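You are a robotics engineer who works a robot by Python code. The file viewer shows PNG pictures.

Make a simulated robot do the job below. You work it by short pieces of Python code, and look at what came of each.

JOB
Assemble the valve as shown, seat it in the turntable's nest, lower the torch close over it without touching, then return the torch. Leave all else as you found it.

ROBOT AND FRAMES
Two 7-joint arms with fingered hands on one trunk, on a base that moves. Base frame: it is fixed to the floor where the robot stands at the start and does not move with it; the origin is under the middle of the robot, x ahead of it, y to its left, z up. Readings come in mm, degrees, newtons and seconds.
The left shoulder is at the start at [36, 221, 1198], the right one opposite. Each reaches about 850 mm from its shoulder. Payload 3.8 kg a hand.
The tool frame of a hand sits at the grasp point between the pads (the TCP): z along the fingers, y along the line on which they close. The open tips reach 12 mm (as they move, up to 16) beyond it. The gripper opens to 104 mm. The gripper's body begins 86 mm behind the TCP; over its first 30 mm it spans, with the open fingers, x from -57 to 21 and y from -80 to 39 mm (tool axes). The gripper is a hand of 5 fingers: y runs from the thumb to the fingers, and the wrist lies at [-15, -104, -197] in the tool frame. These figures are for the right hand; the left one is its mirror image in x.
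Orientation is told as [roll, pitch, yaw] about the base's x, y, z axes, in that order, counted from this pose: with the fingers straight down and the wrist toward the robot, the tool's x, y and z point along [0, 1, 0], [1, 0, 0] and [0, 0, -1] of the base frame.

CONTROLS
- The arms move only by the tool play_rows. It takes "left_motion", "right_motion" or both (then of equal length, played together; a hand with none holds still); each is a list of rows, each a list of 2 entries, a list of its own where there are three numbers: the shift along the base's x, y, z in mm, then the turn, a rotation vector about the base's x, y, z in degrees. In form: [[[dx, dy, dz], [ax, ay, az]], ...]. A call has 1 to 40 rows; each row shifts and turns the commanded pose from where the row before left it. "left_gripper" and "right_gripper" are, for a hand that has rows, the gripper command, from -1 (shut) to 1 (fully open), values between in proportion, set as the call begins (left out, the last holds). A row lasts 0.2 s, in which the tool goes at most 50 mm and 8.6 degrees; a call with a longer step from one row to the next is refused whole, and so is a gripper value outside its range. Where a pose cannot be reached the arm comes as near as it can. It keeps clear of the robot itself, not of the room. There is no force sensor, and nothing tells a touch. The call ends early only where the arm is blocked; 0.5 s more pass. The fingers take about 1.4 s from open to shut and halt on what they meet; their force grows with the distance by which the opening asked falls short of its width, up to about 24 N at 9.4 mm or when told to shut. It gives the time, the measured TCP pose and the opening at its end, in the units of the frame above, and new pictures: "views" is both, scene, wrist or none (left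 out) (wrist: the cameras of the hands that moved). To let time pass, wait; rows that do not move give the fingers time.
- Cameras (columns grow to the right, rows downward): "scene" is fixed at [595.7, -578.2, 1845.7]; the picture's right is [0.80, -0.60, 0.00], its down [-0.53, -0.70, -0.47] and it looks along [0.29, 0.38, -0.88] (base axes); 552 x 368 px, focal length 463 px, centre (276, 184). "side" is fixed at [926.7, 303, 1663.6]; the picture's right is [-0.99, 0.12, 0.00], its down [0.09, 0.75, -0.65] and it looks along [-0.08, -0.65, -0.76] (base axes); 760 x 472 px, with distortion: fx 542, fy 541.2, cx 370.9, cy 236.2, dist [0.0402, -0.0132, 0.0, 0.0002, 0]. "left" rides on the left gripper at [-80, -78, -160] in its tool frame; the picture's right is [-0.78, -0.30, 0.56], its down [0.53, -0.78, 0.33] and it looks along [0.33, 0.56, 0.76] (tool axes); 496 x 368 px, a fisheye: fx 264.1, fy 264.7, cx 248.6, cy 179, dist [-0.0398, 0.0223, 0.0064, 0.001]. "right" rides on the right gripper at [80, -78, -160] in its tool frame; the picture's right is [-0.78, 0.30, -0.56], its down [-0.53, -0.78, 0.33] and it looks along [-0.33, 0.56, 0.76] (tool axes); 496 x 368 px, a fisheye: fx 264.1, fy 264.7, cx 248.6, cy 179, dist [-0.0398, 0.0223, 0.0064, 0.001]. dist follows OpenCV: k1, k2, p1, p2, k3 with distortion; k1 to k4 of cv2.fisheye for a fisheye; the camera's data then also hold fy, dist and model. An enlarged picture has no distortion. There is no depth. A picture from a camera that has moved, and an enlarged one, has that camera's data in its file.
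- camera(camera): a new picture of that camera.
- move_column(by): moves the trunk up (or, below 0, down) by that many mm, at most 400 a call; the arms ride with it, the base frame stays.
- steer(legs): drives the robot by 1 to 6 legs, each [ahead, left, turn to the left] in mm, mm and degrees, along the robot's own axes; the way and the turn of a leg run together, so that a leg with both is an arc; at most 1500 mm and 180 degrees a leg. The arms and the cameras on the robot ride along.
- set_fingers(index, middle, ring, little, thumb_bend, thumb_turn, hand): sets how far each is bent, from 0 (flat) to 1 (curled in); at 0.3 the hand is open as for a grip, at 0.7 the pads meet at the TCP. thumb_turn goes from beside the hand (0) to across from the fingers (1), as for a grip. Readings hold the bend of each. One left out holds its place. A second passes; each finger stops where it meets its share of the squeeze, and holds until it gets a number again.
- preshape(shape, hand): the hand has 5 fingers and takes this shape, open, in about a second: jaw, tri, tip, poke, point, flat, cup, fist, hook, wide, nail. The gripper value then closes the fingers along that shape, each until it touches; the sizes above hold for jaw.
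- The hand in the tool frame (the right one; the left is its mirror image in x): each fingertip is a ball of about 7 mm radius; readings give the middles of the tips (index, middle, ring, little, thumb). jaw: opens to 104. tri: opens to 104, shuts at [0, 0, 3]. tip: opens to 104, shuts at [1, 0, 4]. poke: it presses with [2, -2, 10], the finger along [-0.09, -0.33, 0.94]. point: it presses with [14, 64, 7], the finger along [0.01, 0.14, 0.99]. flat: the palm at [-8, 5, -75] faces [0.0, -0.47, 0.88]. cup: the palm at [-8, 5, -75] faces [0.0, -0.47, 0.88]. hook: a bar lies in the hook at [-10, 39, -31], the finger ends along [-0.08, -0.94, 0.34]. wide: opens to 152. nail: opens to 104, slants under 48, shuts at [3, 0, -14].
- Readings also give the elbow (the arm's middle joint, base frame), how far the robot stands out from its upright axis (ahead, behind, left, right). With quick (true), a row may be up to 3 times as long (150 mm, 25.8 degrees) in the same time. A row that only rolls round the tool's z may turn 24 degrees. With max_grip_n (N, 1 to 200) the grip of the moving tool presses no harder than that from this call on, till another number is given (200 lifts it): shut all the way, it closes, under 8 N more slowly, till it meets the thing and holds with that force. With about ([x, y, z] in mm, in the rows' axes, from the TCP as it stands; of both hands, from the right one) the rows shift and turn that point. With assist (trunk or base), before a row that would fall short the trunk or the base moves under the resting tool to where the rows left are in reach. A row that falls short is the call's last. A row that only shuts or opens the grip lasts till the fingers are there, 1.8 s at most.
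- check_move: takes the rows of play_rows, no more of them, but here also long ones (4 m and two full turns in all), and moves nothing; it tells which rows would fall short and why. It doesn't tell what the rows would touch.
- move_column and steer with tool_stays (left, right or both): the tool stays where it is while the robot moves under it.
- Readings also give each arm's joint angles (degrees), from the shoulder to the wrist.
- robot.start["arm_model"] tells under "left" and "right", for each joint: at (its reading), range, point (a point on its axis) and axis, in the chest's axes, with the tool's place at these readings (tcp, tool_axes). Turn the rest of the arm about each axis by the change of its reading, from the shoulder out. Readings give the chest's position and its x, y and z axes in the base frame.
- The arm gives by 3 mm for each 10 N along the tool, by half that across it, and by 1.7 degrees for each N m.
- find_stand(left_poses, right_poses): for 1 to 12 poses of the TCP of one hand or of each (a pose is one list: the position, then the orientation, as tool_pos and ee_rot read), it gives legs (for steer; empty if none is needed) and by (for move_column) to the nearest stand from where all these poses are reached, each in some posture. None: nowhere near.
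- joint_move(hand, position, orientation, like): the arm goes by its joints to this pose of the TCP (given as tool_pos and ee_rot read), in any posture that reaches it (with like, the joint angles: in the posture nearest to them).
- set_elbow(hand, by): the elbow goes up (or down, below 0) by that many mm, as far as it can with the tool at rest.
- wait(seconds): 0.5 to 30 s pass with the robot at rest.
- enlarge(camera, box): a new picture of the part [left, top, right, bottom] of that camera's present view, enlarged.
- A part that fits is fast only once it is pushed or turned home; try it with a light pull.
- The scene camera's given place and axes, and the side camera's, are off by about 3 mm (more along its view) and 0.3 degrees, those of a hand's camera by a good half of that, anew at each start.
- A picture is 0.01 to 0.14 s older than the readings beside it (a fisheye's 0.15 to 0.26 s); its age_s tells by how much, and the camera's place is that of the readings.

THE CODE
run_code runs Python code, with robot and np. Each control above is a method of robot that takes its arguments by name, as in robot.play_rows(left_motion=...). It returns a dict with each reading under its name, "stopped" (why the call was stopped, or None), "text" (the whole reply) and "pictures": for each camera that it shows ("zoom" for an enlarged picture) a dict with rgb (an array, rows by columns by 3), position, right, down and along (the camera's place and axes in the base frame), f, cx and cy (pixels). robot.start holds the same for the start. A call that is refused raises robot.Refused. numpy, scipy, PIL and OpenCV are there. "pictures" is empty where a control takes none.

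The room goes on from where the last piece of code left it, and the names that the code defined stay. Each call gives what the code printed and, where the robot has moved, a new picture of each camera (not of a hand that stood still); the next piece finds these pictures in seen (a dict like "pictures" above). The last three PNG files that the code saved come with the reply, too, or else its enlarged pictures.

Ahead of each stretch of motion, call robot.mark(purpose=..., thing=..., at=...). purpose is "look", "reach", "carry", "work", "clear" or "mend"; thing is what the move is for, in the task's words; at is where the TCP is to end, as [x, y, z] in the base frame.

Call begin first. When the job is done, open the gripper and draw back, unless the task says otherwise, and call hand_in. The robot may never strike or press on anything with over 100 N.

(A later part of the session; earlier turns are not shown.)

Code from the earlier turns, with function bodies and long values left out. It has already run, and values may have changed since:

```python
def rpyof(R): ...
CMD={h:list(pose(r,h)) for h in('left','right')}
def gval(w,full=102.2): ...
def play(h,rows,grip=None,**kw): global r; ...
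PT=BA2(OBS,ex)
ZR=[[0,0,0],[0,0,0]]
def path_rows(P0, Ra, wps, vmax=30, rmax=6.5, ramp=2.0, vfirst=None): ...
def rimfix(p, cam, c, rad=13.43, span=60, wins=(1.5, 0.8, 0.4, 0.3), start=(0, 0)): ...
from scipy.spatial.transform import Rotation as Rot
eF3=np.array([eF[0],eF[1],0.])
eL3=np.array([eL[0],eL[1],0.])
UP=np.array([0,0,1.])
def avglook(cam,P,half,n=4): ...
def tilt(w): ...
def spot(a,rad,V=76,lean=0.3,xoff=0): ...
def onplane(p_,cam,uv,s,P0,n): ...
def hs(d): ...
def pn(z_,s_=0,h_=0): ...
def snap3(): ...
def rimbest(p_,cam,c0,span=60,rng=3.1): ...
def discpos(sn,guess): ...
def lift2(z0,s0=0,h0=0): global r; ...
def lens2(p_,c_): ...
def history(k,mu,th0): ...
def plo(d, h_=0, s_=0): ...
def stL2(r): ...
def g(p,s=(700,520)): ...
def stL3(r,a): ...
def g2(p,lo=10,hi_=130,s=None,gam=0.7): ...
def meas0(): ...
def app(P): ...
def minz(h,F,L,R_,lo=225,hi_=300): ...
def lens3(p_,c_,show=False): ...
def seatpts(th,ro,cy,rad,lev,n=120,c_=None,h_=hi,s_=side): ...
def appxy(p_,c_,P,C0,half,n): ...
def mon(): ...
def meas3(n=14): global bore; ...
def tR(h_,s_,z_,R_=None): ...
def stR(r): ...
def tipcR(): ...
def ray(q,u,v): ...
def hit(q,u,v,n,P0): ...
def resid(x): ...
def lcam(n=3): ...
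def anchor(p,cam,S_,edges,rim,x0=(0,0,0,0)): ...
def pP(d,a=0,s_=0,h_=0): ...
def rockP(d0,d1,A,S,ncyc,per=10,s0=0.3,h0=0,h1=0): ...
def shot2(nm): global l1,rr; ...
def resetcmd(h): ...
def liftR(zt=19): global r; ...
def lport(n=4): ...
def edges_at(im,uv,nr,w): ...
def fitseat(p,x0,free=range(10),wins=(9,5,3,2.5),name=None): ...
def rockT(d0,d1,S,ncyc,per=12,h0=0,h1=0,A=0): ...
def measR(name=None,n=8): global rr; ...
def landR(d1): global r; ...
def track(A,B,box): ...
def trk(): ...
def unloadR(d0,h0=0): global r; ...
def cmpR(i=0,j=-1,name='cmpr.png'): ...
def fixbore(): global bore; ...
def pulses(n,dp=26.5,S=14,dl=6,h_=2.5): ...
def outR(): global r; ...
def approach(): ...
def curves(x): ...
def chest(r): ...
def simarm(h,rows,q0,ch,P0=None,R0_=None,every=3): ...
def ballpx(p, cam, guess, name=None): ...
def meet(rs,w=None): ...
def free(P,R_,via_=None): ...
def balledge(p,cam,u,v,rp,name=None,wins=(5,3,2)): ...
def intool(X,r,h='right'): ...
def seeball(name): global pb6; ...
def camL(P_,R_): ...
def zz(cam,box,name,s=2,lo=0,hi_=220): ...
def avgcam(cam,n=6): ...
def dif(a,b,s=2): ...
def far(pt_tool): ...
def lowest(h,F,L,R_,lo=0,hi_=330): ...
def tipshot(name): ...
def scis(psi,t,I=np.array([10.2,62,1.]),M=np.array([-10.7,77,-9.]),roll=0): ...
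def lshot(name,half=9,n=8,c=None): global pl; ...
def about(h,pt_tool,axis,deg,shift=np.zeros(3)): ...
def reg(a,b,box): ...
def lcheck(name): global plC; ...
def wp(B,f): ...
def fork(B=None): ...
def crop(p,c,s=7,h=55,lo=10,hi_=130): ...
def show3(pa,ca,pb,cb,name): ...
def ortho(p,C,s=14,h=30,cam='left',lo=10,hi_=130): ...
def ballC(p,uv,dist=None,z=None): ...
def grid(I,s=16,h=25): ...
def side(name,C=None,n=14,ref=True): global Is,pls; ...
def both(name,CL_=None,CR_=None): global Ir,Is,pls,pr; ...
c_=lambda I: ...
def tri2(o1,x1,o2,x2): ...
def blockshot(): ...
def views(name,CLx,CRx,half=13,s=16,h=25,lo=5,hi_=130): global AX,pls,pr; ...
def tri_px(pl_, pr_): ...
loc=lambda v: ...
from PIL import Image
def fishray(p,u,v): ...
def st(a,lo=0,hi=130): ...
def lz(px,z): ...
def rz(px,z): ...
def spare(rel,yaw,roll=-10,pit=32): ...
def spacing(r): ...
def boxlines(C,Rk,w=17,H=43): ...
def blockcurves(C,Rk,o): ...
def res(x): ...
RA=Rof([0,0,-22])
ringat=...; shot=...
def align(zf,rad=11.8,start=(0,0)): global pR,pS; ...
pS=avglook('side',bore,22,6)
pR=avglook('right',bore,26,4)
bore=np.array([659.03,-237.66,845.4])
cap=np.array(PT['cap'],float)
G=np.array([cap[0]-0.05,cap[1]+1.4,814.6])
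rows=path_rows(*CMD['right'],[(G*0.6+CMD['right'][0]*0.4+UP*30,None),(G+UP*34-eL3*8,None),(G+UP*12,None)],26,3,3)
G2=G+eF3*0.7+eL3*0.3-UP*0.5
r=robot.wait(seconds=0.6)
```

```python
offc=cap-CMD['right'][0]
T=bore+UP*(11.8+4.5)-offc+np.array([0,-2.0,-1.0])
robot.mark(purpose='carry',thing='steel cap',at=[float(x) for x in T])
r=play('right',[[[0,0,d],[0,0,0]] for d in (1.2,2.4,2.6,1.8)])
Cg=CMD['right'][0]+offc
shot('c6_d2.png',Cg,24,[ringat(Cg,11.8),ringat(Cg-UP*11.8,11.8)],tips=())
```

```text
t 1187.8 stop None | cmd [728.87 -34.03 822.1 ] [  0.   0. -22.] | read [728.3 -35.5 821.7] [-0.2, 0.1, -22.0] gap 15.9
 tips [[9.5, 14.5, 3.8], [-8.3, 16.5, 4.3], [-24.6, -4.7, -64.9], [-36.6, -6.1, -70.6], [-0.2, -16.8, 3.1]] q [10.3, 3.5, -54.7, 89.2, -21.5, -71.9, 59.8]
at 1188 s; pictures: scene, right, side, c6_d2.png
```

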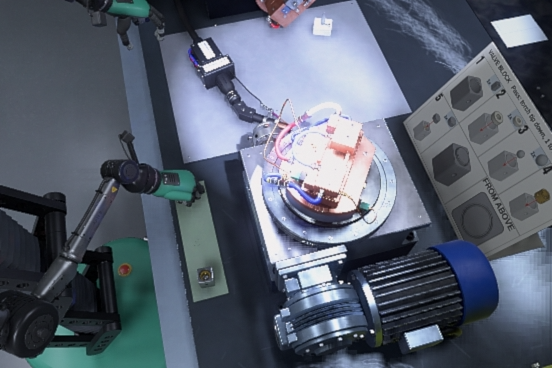

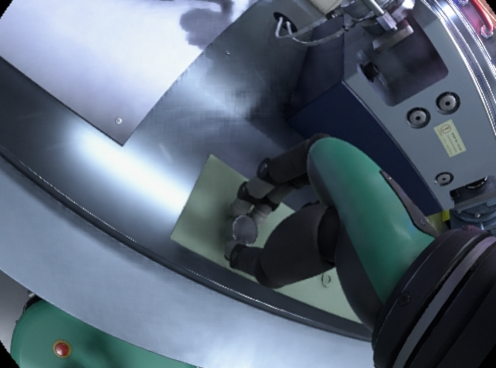

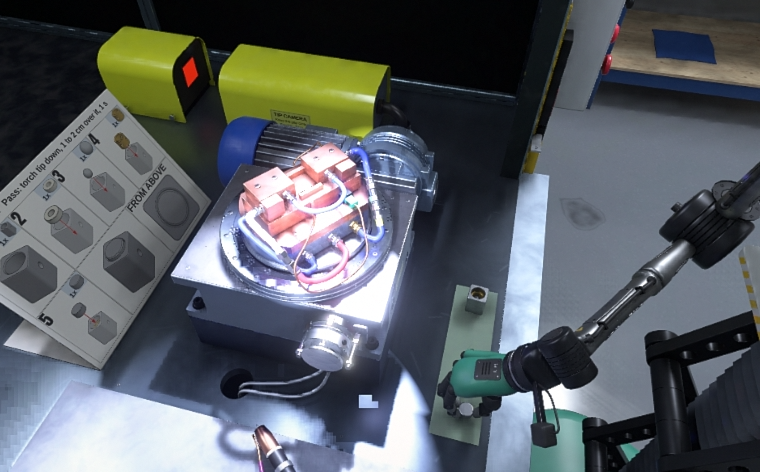

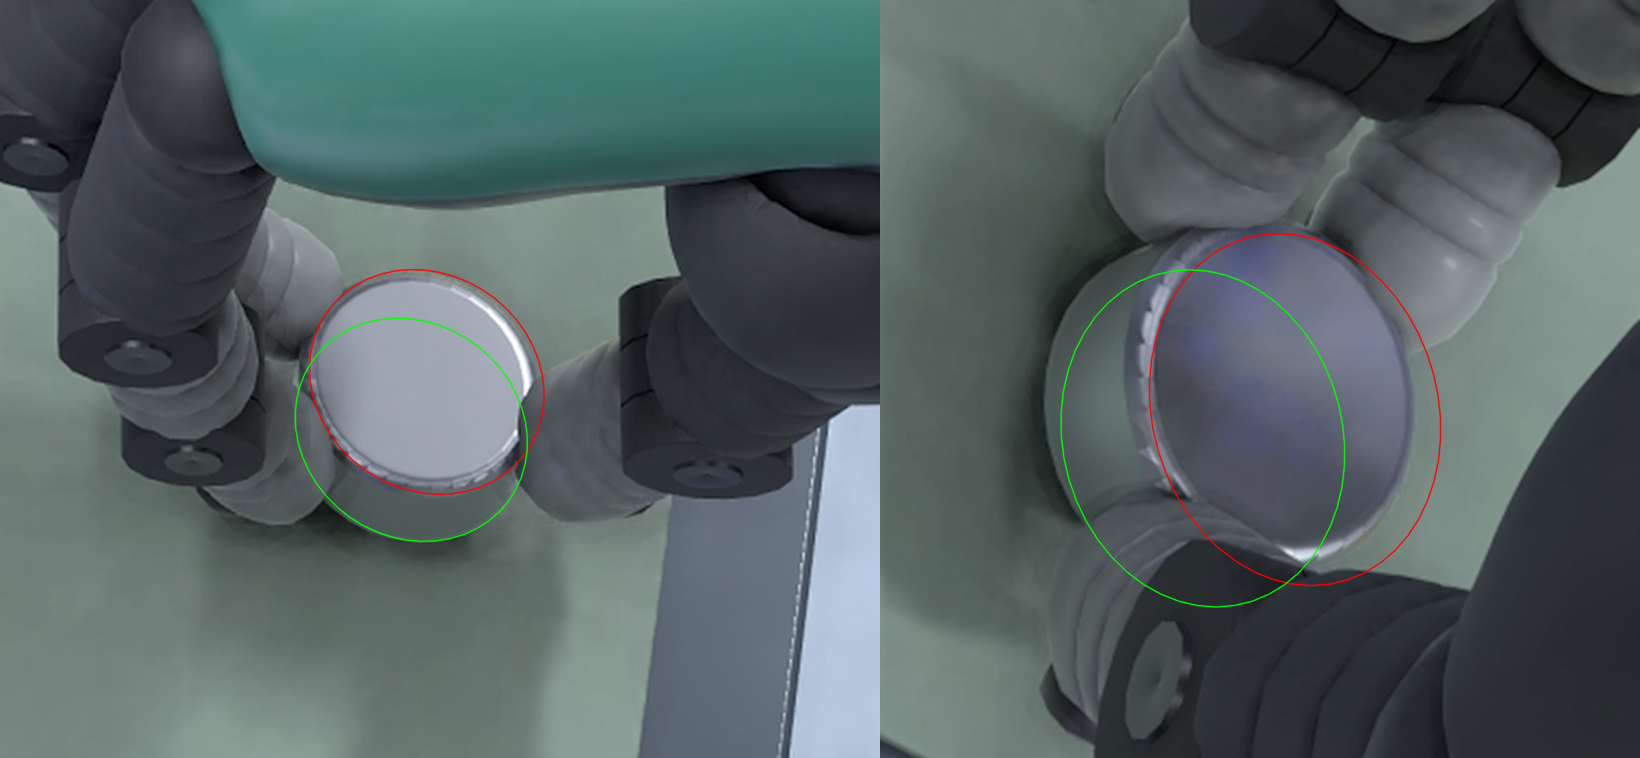

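```python
T=np.array([658.8,-237.7,860.6]); P0=CMD['right'][0]
rows=path_rows(*CMD['right'],[(P0*0.9+T*0.1+UP*20,None),(P0*0.45+T*0.55+UP*30,None),(T+UP*10+eL3*18,None),(T,None)],24,3,3.5)
r=play('right',rows)
s_=align(5.3)
Image.fromarray(np.hstack([ortho(pS,bore+UP*6,s=18,h=22,cam='side',lo=0,hi_=200)[0],ortho(pR,bore+UP*6,s=18,h=22,cam='right',lo=0,hi_=160)[0]])).save('c6_d3.png')
```

```text
t 1191.1 stop None | cmd [ 658.8 -237.7  860.6] [  0.   0. -22.] | read [ 660.  -238.1  862. ] [-0.2, 0.1, -22.0] gap 15.8
 tips [[9.5, 14.5, 3.8], [-8.1, 14.7, 4.1], [-24.6, -4.7, -64.9], [-36.6, -6.1, -70.6], [-0.2, -16.8, 3.1]] q [-0.4, 35.9, -35.7, 115.7, 0.6, -65.9, 49.1]
side bore [ 0.13 -0.3   0.  ] 0.022 foot [ 0.89 -0.96  5.3 ] 0.078 foot-bore [ 0.76 -0.66] k [0.33 0.66]
right bore [-0.03 -0.16  0.  ] 0.066 foot [-0.59 -0.69  5.3 ] 0.03 foot-bore [-0.56 -0.53] k [-0.23  0.6 ]
offset xy, extra height [-0.02 -2.05 -2.31]
at 1191 s; pictures: scene, right, side, c6_d3.png
```

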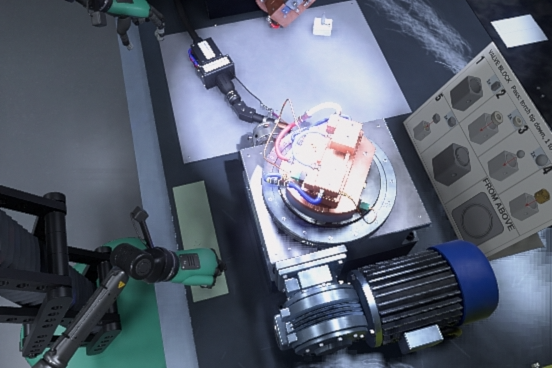

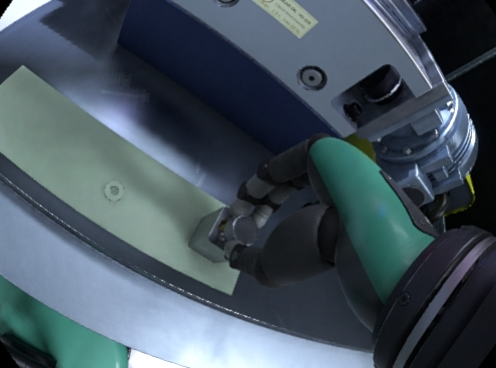

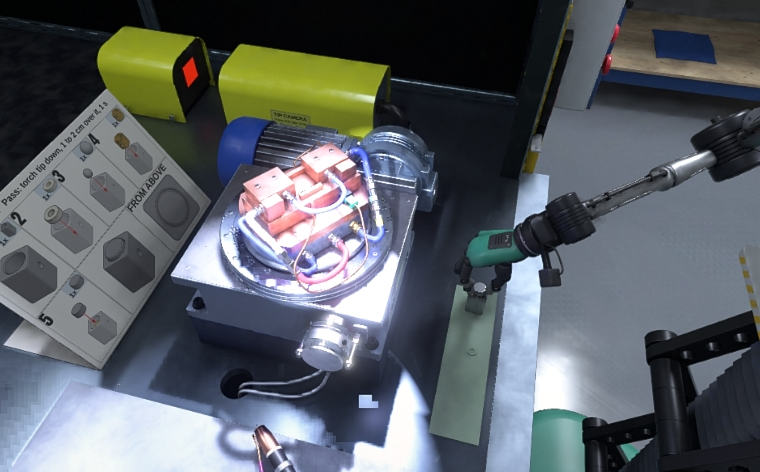

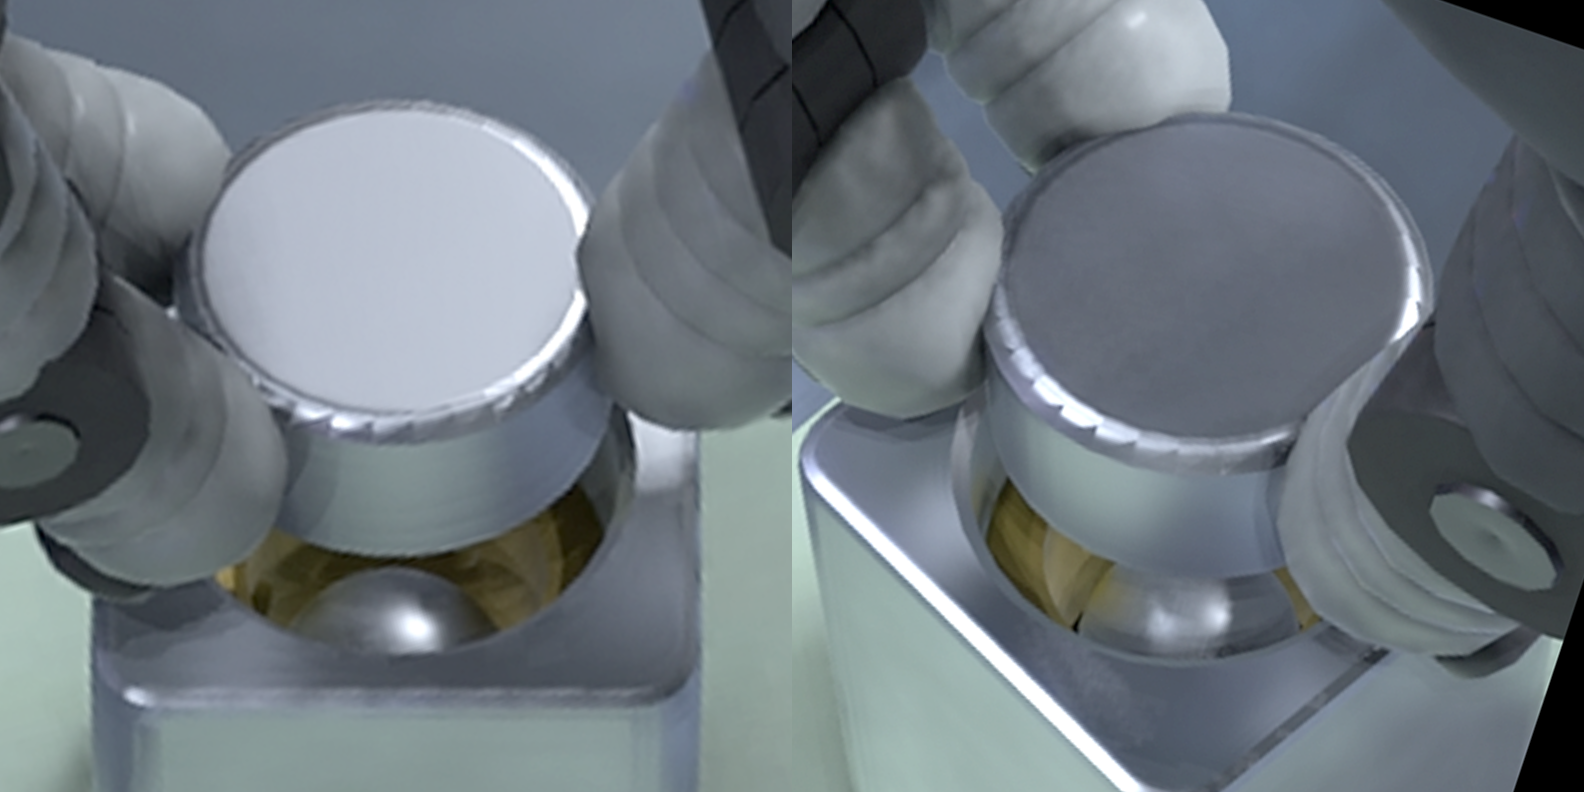

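```python
r=play('right',[[[0.05,0.6,-1.0],[0,0,0]],[[0.05,0.5,-1.7],[0,0,0]],[[0,0,-1.5],[0,0,0]]])
s_=align(1.7)
Image.fromarray(np.hstack([ortho(pS,bore+UP*4,s=20,h=20,cam='side',lo=0,hi_=200)[0],ortho(pR,bore+UP*4,s=20,h=20,cam='right',lo=0,hi_=160)[0]])).save('c6_d4.png')
```

```text
t 1192.1 stop None | cmd [ 658.9 -236.6  856.4] [  0.   0. -22.] | read [ 659.9 -236.3  856.9] [-0.2, 0.0, -22.0] gap 15.7
 tips [[9.5, 14.5, 3.8], [-8.1, 14.7, 4.1], [-24.6, -4.7, -64.9], [-36.6, -6.1, -70.6], [-0.2, -16.8, 3.1]] q [-0.6, 35.5, -36.0, 115.0, -0.1, -65.3, 49.3]
side bore [ 0.23 -0.26  0.  ] 0.045 foot [-0.35  0.99  1.7 ] 0.027 foot-bore [-0.58  1.25] k [0.33 0.66]
right bore [-0.52 -0.1   0.  ] 0.036 foot [-1.42  0.77  1.7 ] 0.018 foot-bore [-0.9   0.87] k [-0.24  0.62]
offset xy, extra height [-0.77  0.67 -0.62]
at 1192 s; pictures: scene, right, side, c6_d4.png
```

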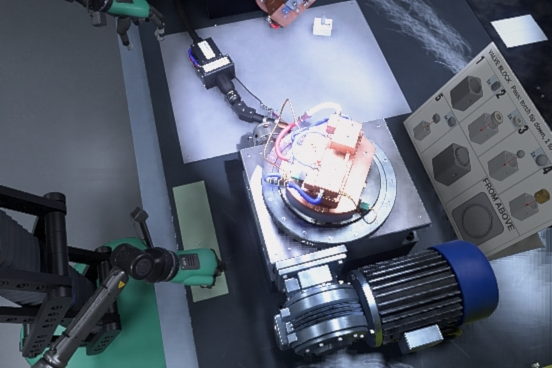

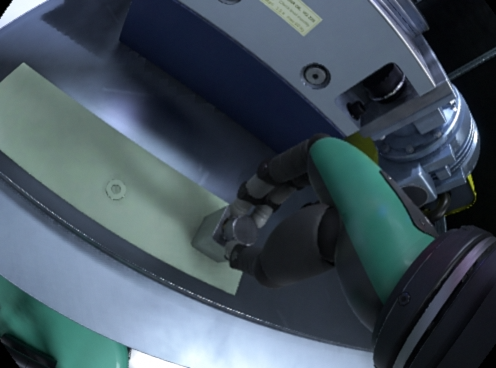

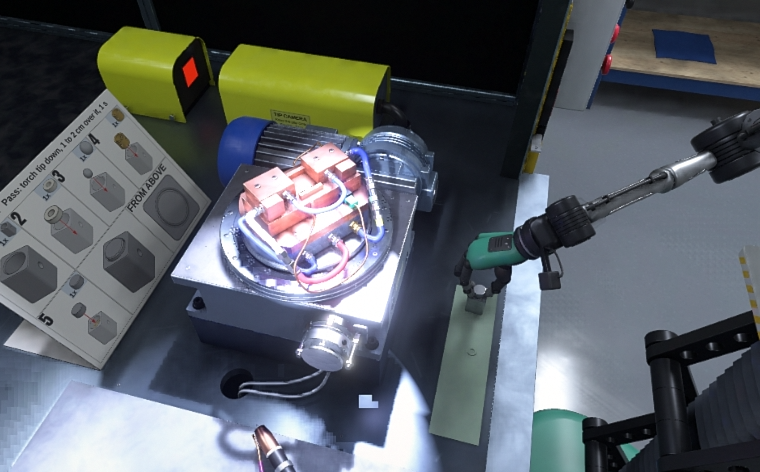

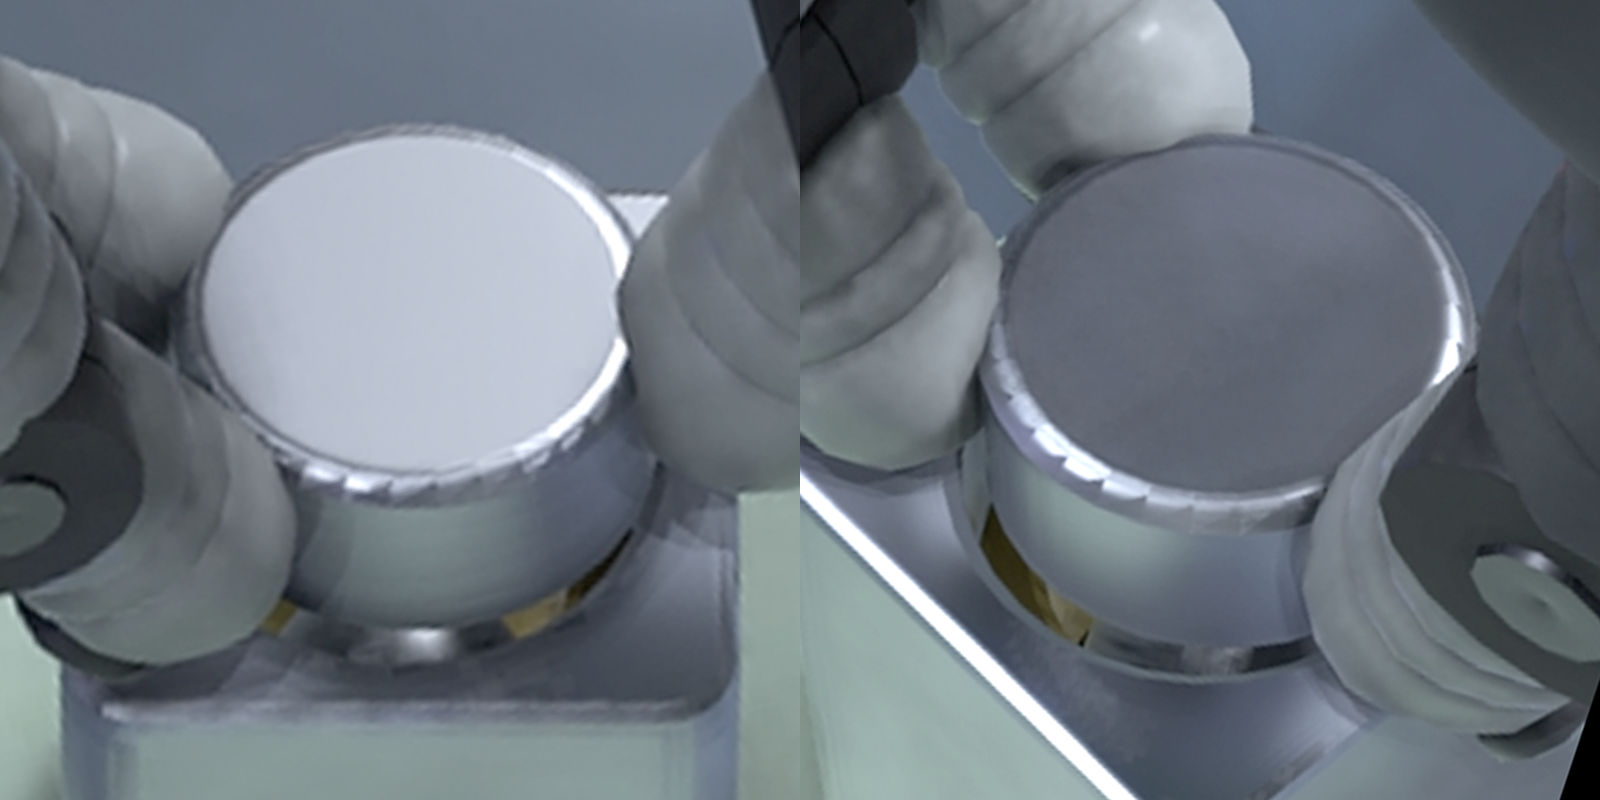

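```python
r=play('right',[[[0.5,-0.2,-0.3],[0,0,0]],[[0.25,-0.1,-1.0],[0,0,0]],[[0,0,-1.0],[0,0,0]]])
pS=avglook('side',bore+UP*8,22,8); pR=avglook('right',bore+UP*8,26,6)
print(rimfix(pS,'side',bore,span=45,wins=(1.0,0.6,0.4,0.3)))
Image.fromarray(np.hstack([ortho(pS,bore+UP*4,s=20,h=20,cam='side',lo=0,hi_=200)[0],ortho(pR,bore+UP*4,s=20,h=20,cam='right',lo=0,hi_=160)[0]])).save('c6_d5.png')
```

```text
t 1193.2 stop None | cmd [ 659.65 -236.9   854.1 ] [  0.   0. -22.] | read [ 661.4 -237.6  857.5] [-0.2, -0.1, -22.1] gap 15.7
 tips [[8.9, 13.0, 4.5], [-8.1, 14.7, 4.1], [-24.6, -4.7, -64.9], [-36.6, -6.1, -70.6], [-0.5, -17.5, 3.3]] q [-0.5, 35.3, -36.0, 114.6, -0.1, -64.9, 49.3]
(array([ 659.16, -237.91,  845.4 ]), np.float64(0.0677628387427388))
at 1193 s; pictures: scene, side, c6_d5.png
```

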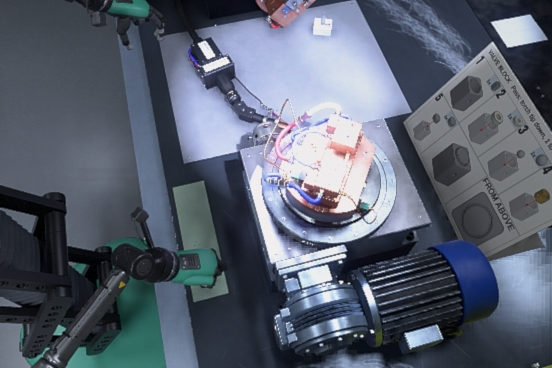

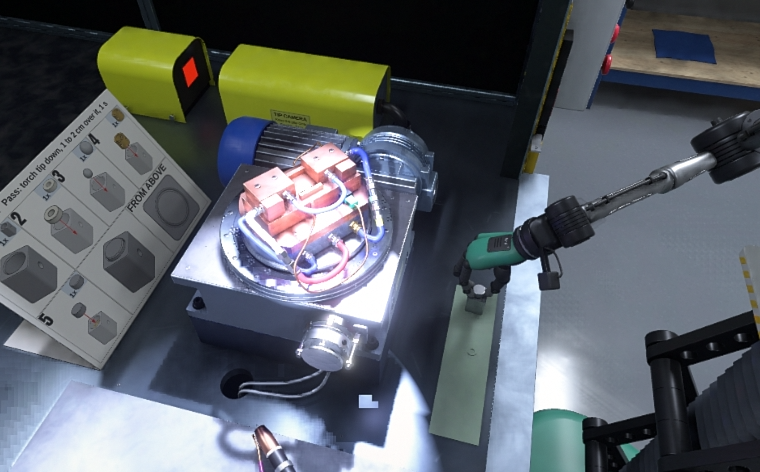

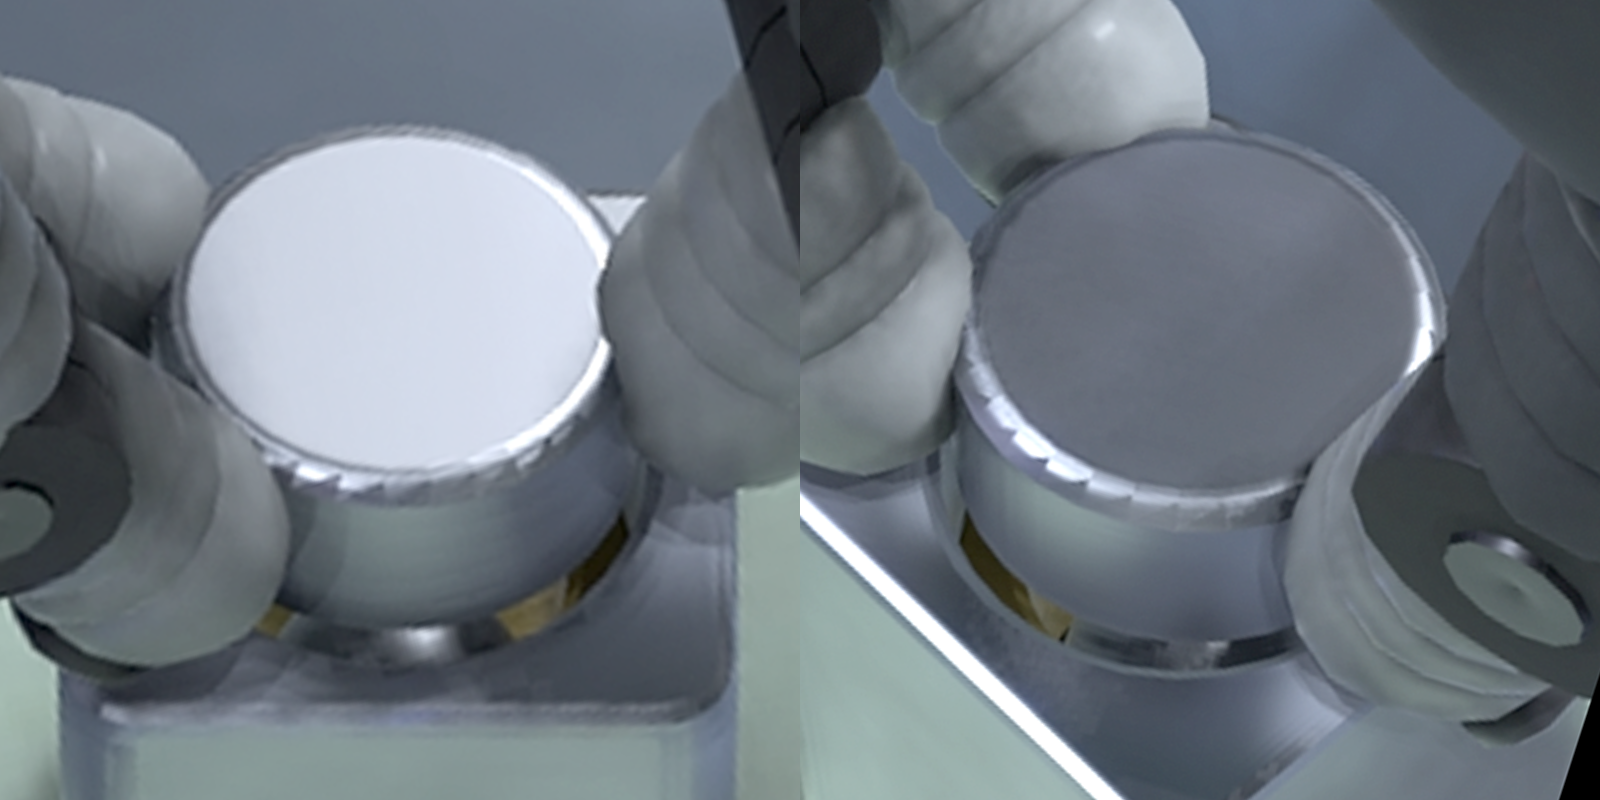

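```python
r=play('right',[[[0,0.1,1.2],[0,0,0]],[[0,0.4,1.0],[0,0,0]]])
pS=avglook('side',bore+UP*8,22,8); pR=avglook('right',bore+UP*8,26,6)
Image.fromarray(np.hstack([ortho(pS,bore+UP*4,s=20,h=20,cam='side',lo=0,hi_=200)[0],ortho(pR,bore+UP*4,s=20,h=20,cam='right',lo=0,hi_=160)[0]])).save('c6_d6.png')
```

```text
t 1193.8 stop None | cmd [ 659.65 -236.4   856.3 ] [  0.   0. -22.] | read [ 661.2 -237.7  857.8] [-0.2, 0.1, -22.0] gap 15.7
 tips [[8.9, 13.0, 4.5], [-8.5, 15.3, 2.5], [-24.6, -4.7, -64.9], [-36.6, -6.1, -70.6], [-0.8, -17.3, 3.4]] q [-0.5, 35.4, -35.9, 114.7, 0.0, -65.1, 49.2]
at 1194 s; pictures: scene, side, c6_d6.png
```

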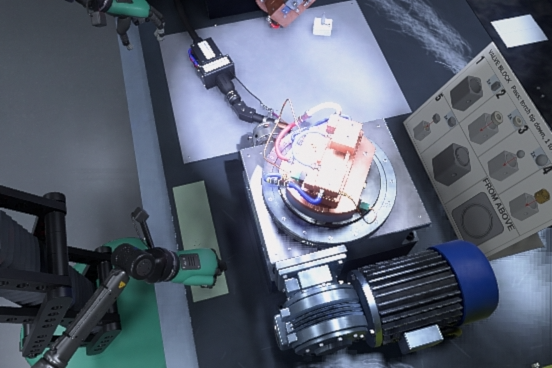

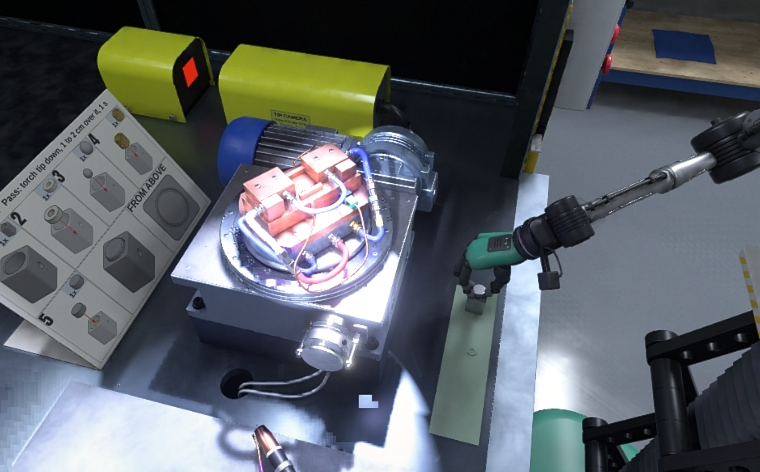

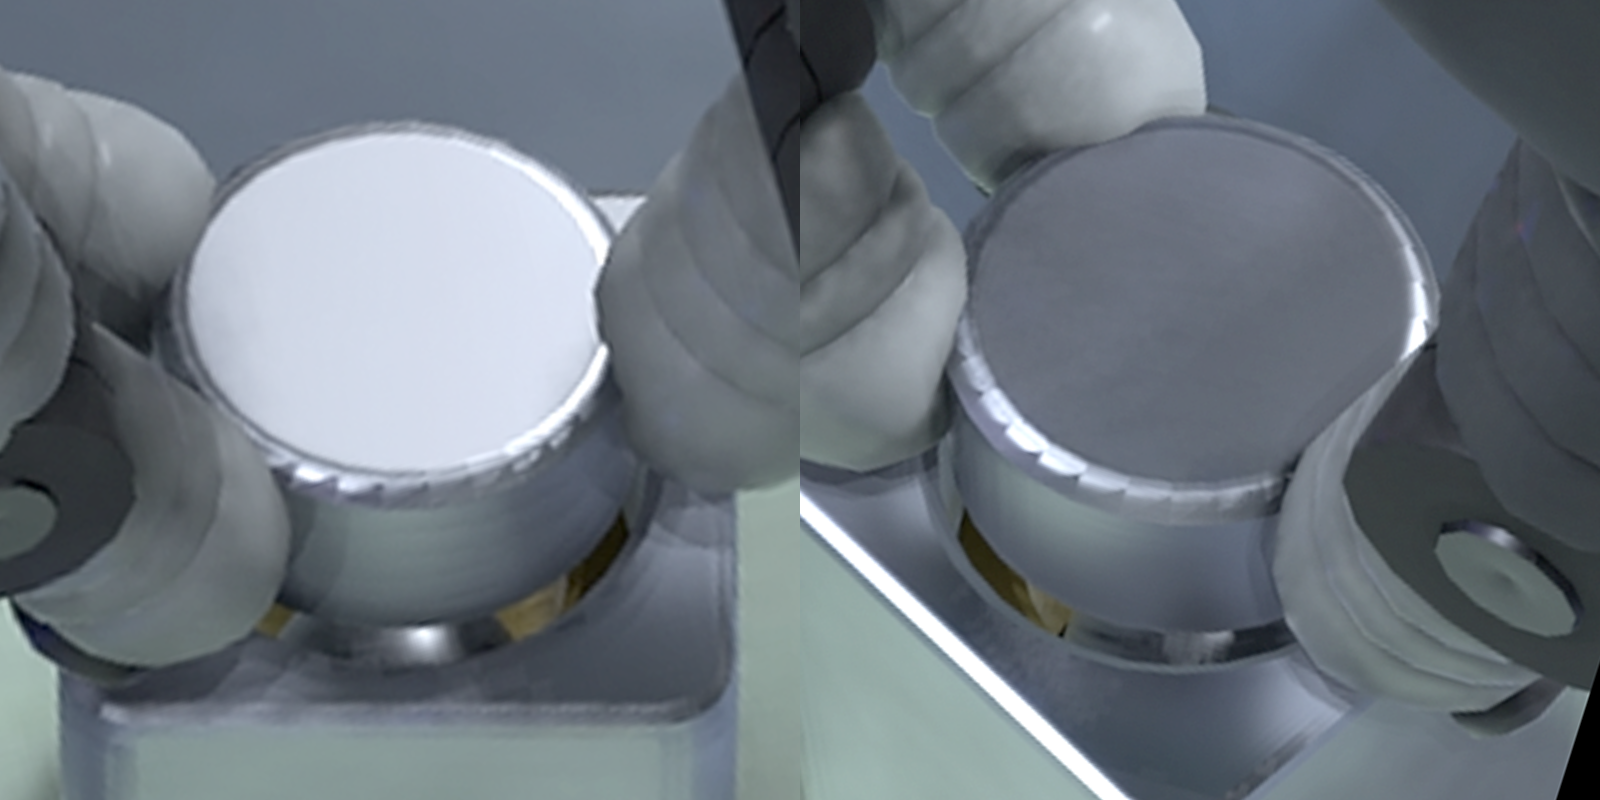

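```python
robot.mark(purpose='clear',thing='steel cap',at=[float(x) for x in CMD['right'][0]+UP*22])
rows=[ZR,ZR,[[0,0,0.6],[0,0,0]],[[0,0,2.4],[0,0,0]]]+[[[0,0,d],[0,0,0]] for d in (6,8,5)]
r=play('right',rows,grip=gval(40))
pS=avglook('side',bore,22,8); pR=avglook('right',bore,26,6)
print(rimfix(pS,'side',bore,span=45,wins=(1.0,0.6,0.4,0.3)))
Image.fromarray(np.hstack([ortho(pS,bore,s=18,h=22,cam='side',lo=0,hi_=220)[0],ortho(pR,bore,s=18,h=22,cam='right',lo=0,hi_=180)[0]])).save('c6_d7.png')
```

```text
t 1196.6 stop None | cmd [ 659.65 -236.4   878.3 ] [  0.   0. -22.] | read [ 659.6 -237.4  877.6] [-0.2, 0.1, -22.0] gap 41.2
 tips [[9.1, 28.5, 4.1], [-8.8, 27.2, 4.3], [-23.9, -6.6, -54.9], [-36.9, -8.4, -61.8], [0.1, -29.0, 2.5]] q [0.4, 36.8, -35.7, 118.2, 1.8, -68.4, 49.2]
(array([ 660.11, -237.63,  845.4 ]), np.float64(0.03714515561792268))
at 1197 s; pictures: scene, right, side, c6_d7.png
```

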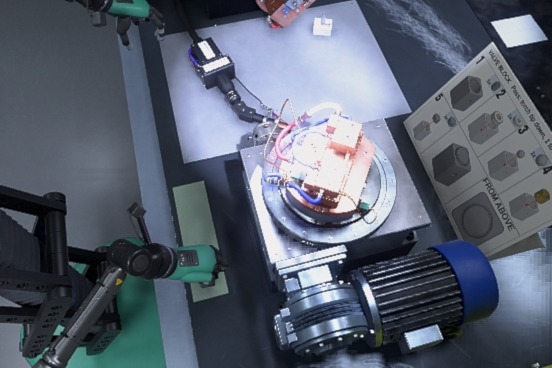

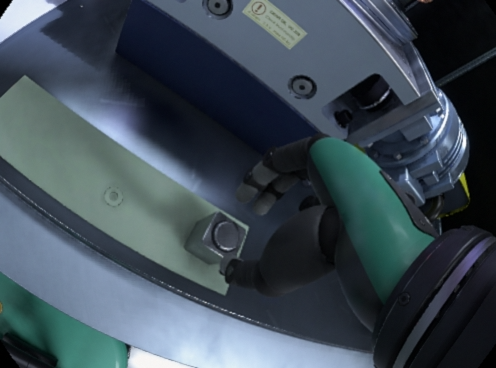

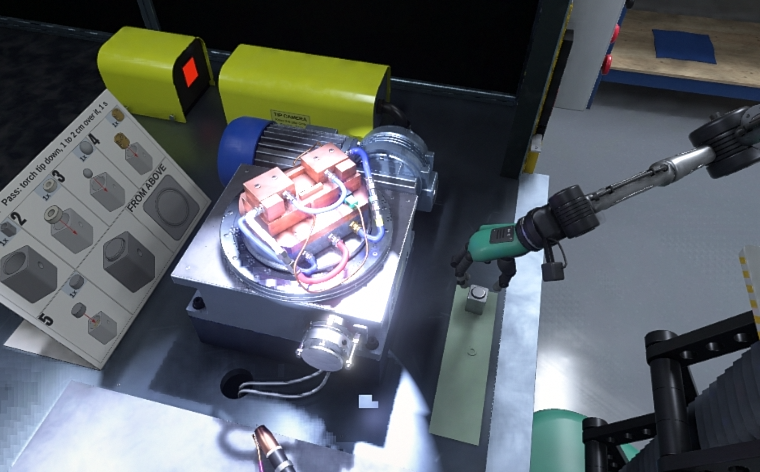

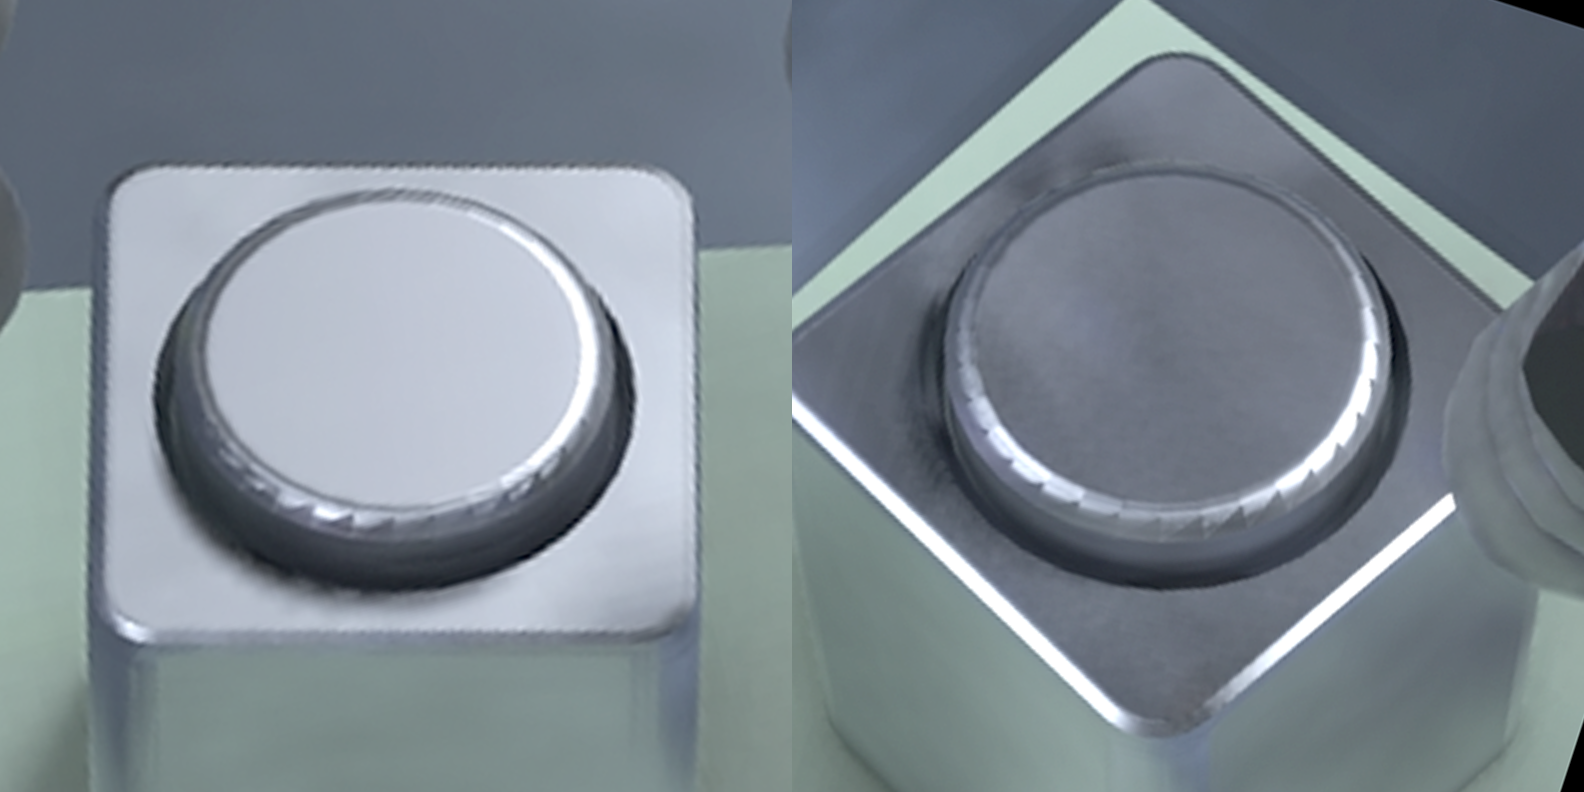

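```python
bore=np.array([659.2,-237.8,845.4])
I0=ortho(pS,bore,s=18,h=22,cam='side',lo=0,hi_=220)[0]
fd=np.array([-0.09,-0.33,0.94]); fd/=np.linalg.norm(fd); w=RA@fd
RP=Rot.from_rotvec(np.cross(w,-UP)/np.linalg.norm(np.cross(w,-UP))*np.arccos(w@-UP)*0.8).as_matrix()@RA; print(rpyof(RP))
robot.mark(purpose='work',thing='steel cap',at=[float(x) for x in bore+UP*13])
r=robot.preshape(shape='poke',hand='right'); print(r['right_fingertips'])
tipc=np.array([2.6,0.3,3.4])
rows=path_rows(*CMD['right'],[(bore+UP*(4.3+7+6)-RP@tipc,RP)],8,4,1.5)
print(robot.check_move(right_motion=rows)['text'][:300])
r=play('right',rows,max_grip_n=200)
shot('c6_d8.png',bore+UP*8,26,[ringat(bore+UP*4.3,10.6)],tips=(0,))
```

```text
[  4.31 -15.42 -22.58]
[[1.7, 4.9, 5.6], [-8.5, -3.1, -41.9], [-24.9, -7.6, -48.6], [-37.6, -9.3, -55.4], [10.5, -0.8, -37.1]]
every row is in reach
right fingertips at the last pose, as now bent (base frame): [[664.0, -240.0, 862.0], [640.0, -246.0, 904.0], [628.0, -259.0, 909.0], [620.0, -270.0, 914.0], [651.0, -229.0, 903.0]]
t 1199.9 stop None | cmd [ 657.05 -239.99  865.7 ] [  4.31 -15.42 -22.58] | read [ 657.4 -240.5  865.1] [4.4, -15.3, -22.5] gap 0.0
 tips [[1.5, 0.8, 3.4], [-9.4, -2.9, -47.2], [-25.8, -7.1, -56.2], [-37.0, -8.4, -61.3], [5.5, -2.4, -41.3]] q [-12.6, 38.2, -32.5, 118.1, -19.4, -47.5, 62.7]
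at 1200 s; pictures: scene, right, side, c6_d8.png
```

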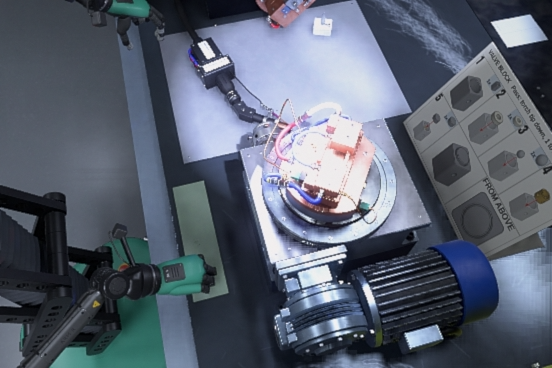

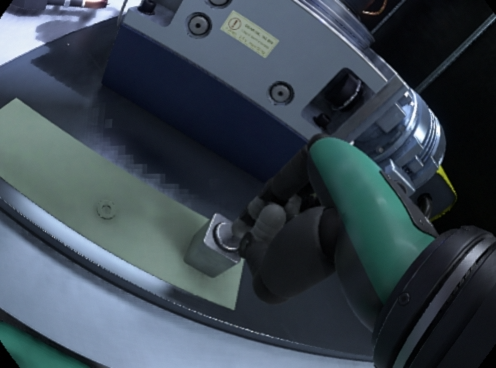

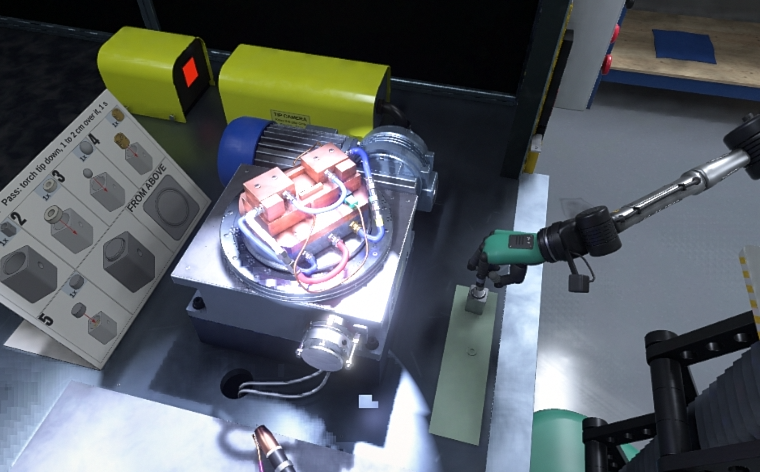

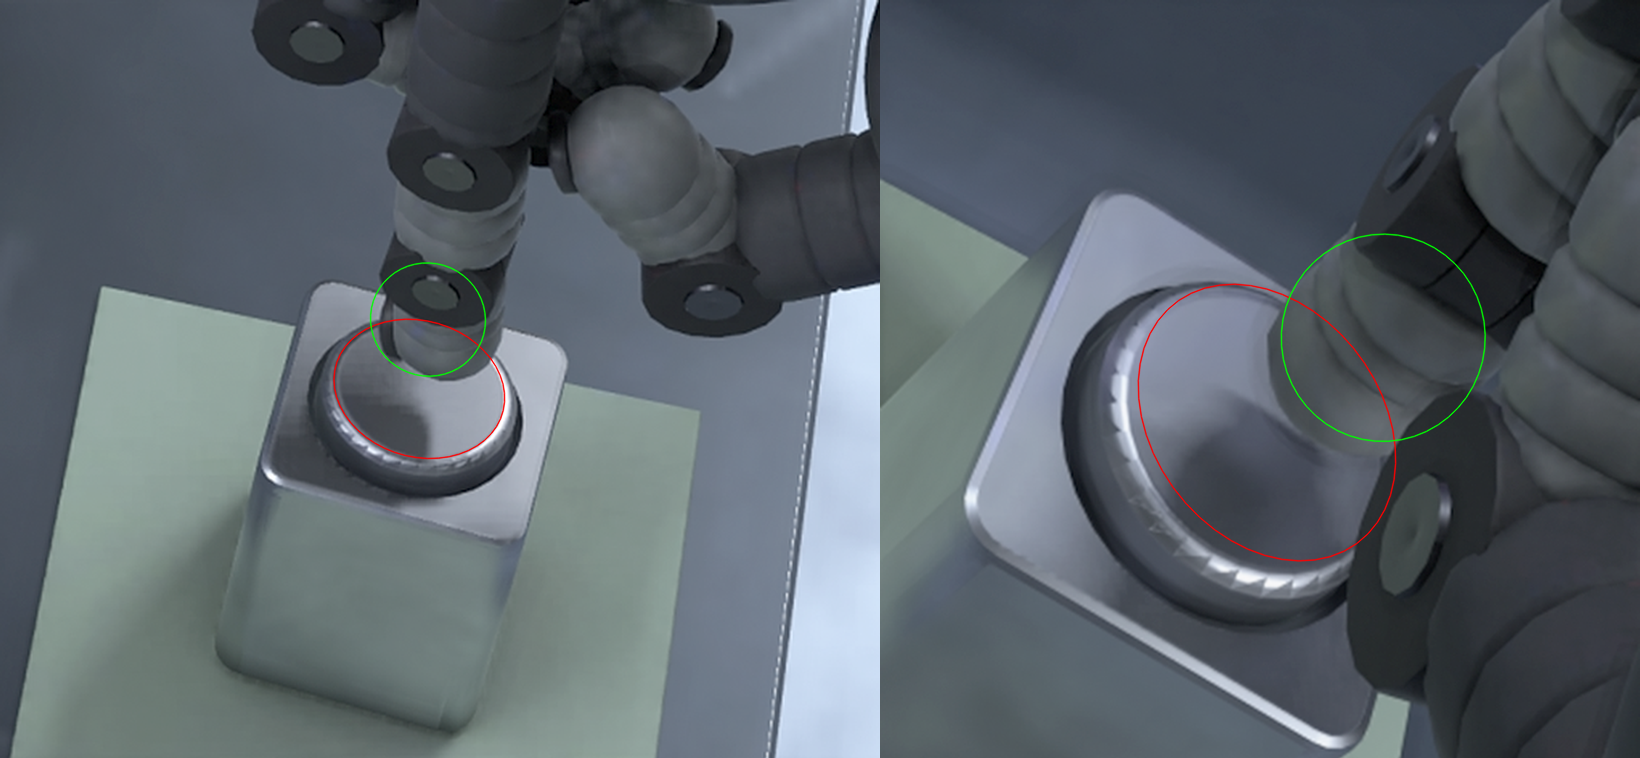

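```python
import time
robot.mark(purpose="work",thing="press the steel cap home in the valve block",at=[657,-240,851])
r=play('right',[[[0,0,-3],[0,0,0]],[[0,0,-3],[0,0,0]],[[0,0,-3],[0,0,0]],[[0,0,-3],[0,0,0]],[[0,0,-2],[0,0,0]],ZR])
shot('c7_p1.png',bore+[0,0,10],45,[],tips=(0,))
```

```text
t 1201.5 stop None | cmd [ 657.05 -239.99  851.7 ] [  4.31 -15.42 -22.58] | read [ 659.2 -240.3  856.5] [4.7, -15.7, -22.6] gap 0.0
 tips [[2.2, 0.8, 3.5], [-9.4, -2.9, -47.2], [-25.8, -7.1, -56.2], [-37.0, -8.4, -61.3], [5.5, -2.4, -41.3]] q [-12.7, 37.1, -32.5, 116.1, -20.8, -45.8, 63.3]
at 1202 s; pictures: scene, right, side, c7_p1.png
```

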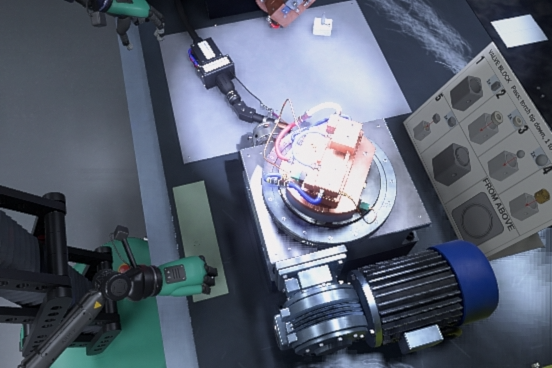

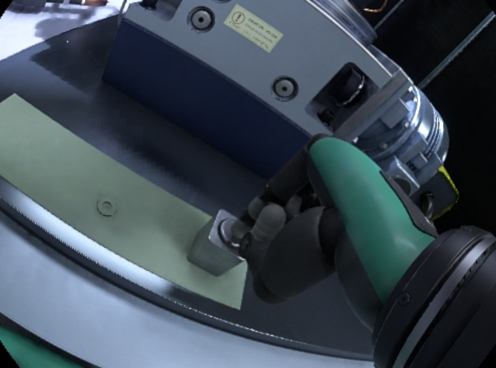

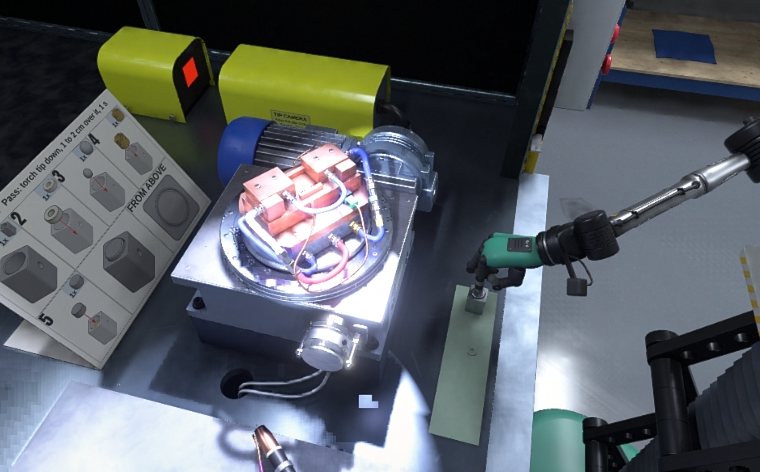

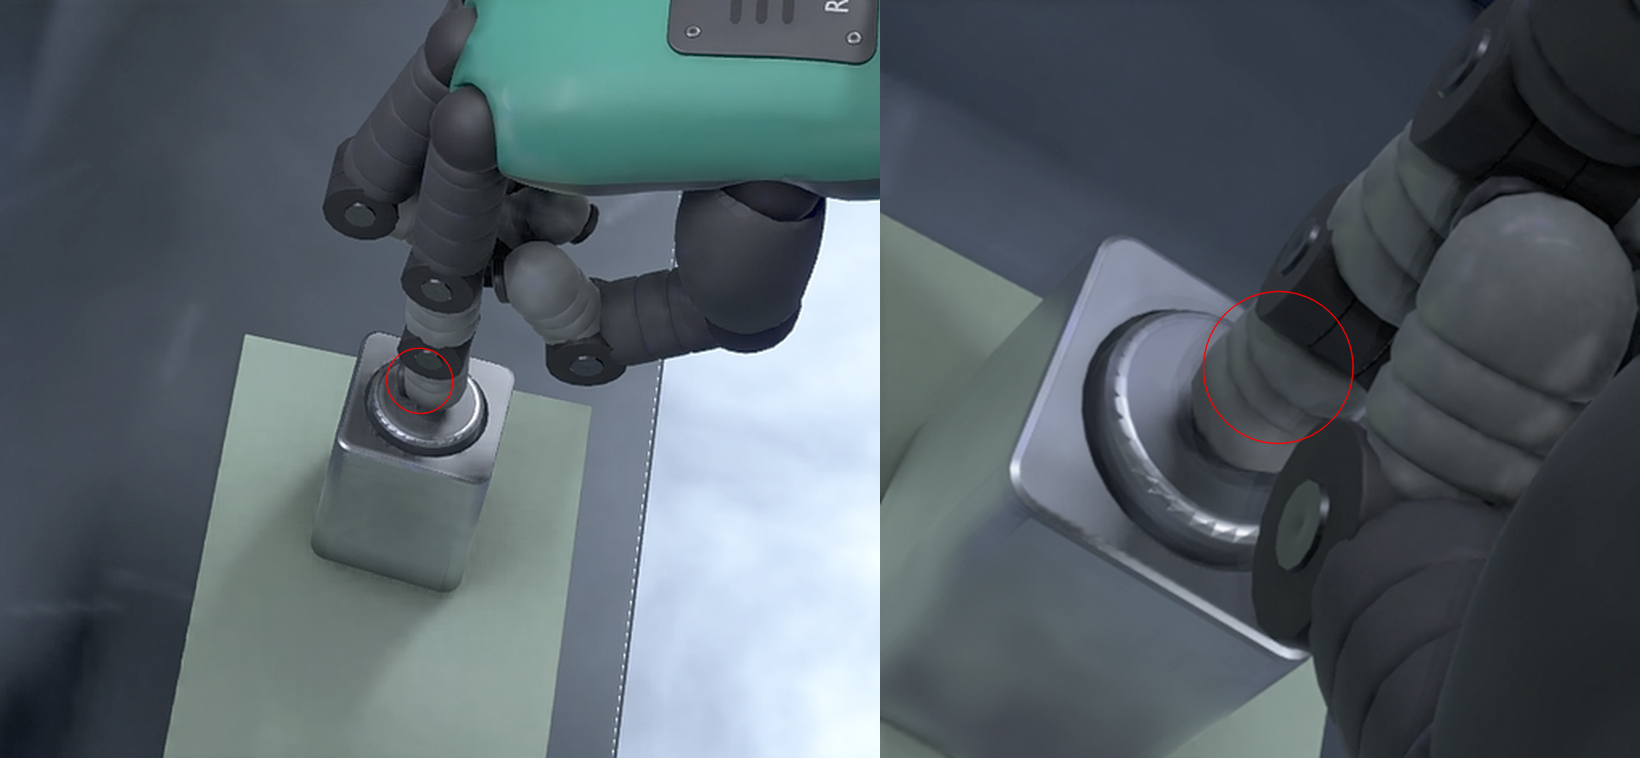

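```python
pS2=avglook('side',bore,32,6)
I1=ortho(pS2,bore,s=18,h=22,cam='side',lo=0,hi_=220)[0]
Image.fromarray(np.hstack([I0,I1])).save('c7_p2.png'); print(I0.shape)
```

```text
(792, 792, 3)
at 1202 s; pictures: c7_p2.png
```

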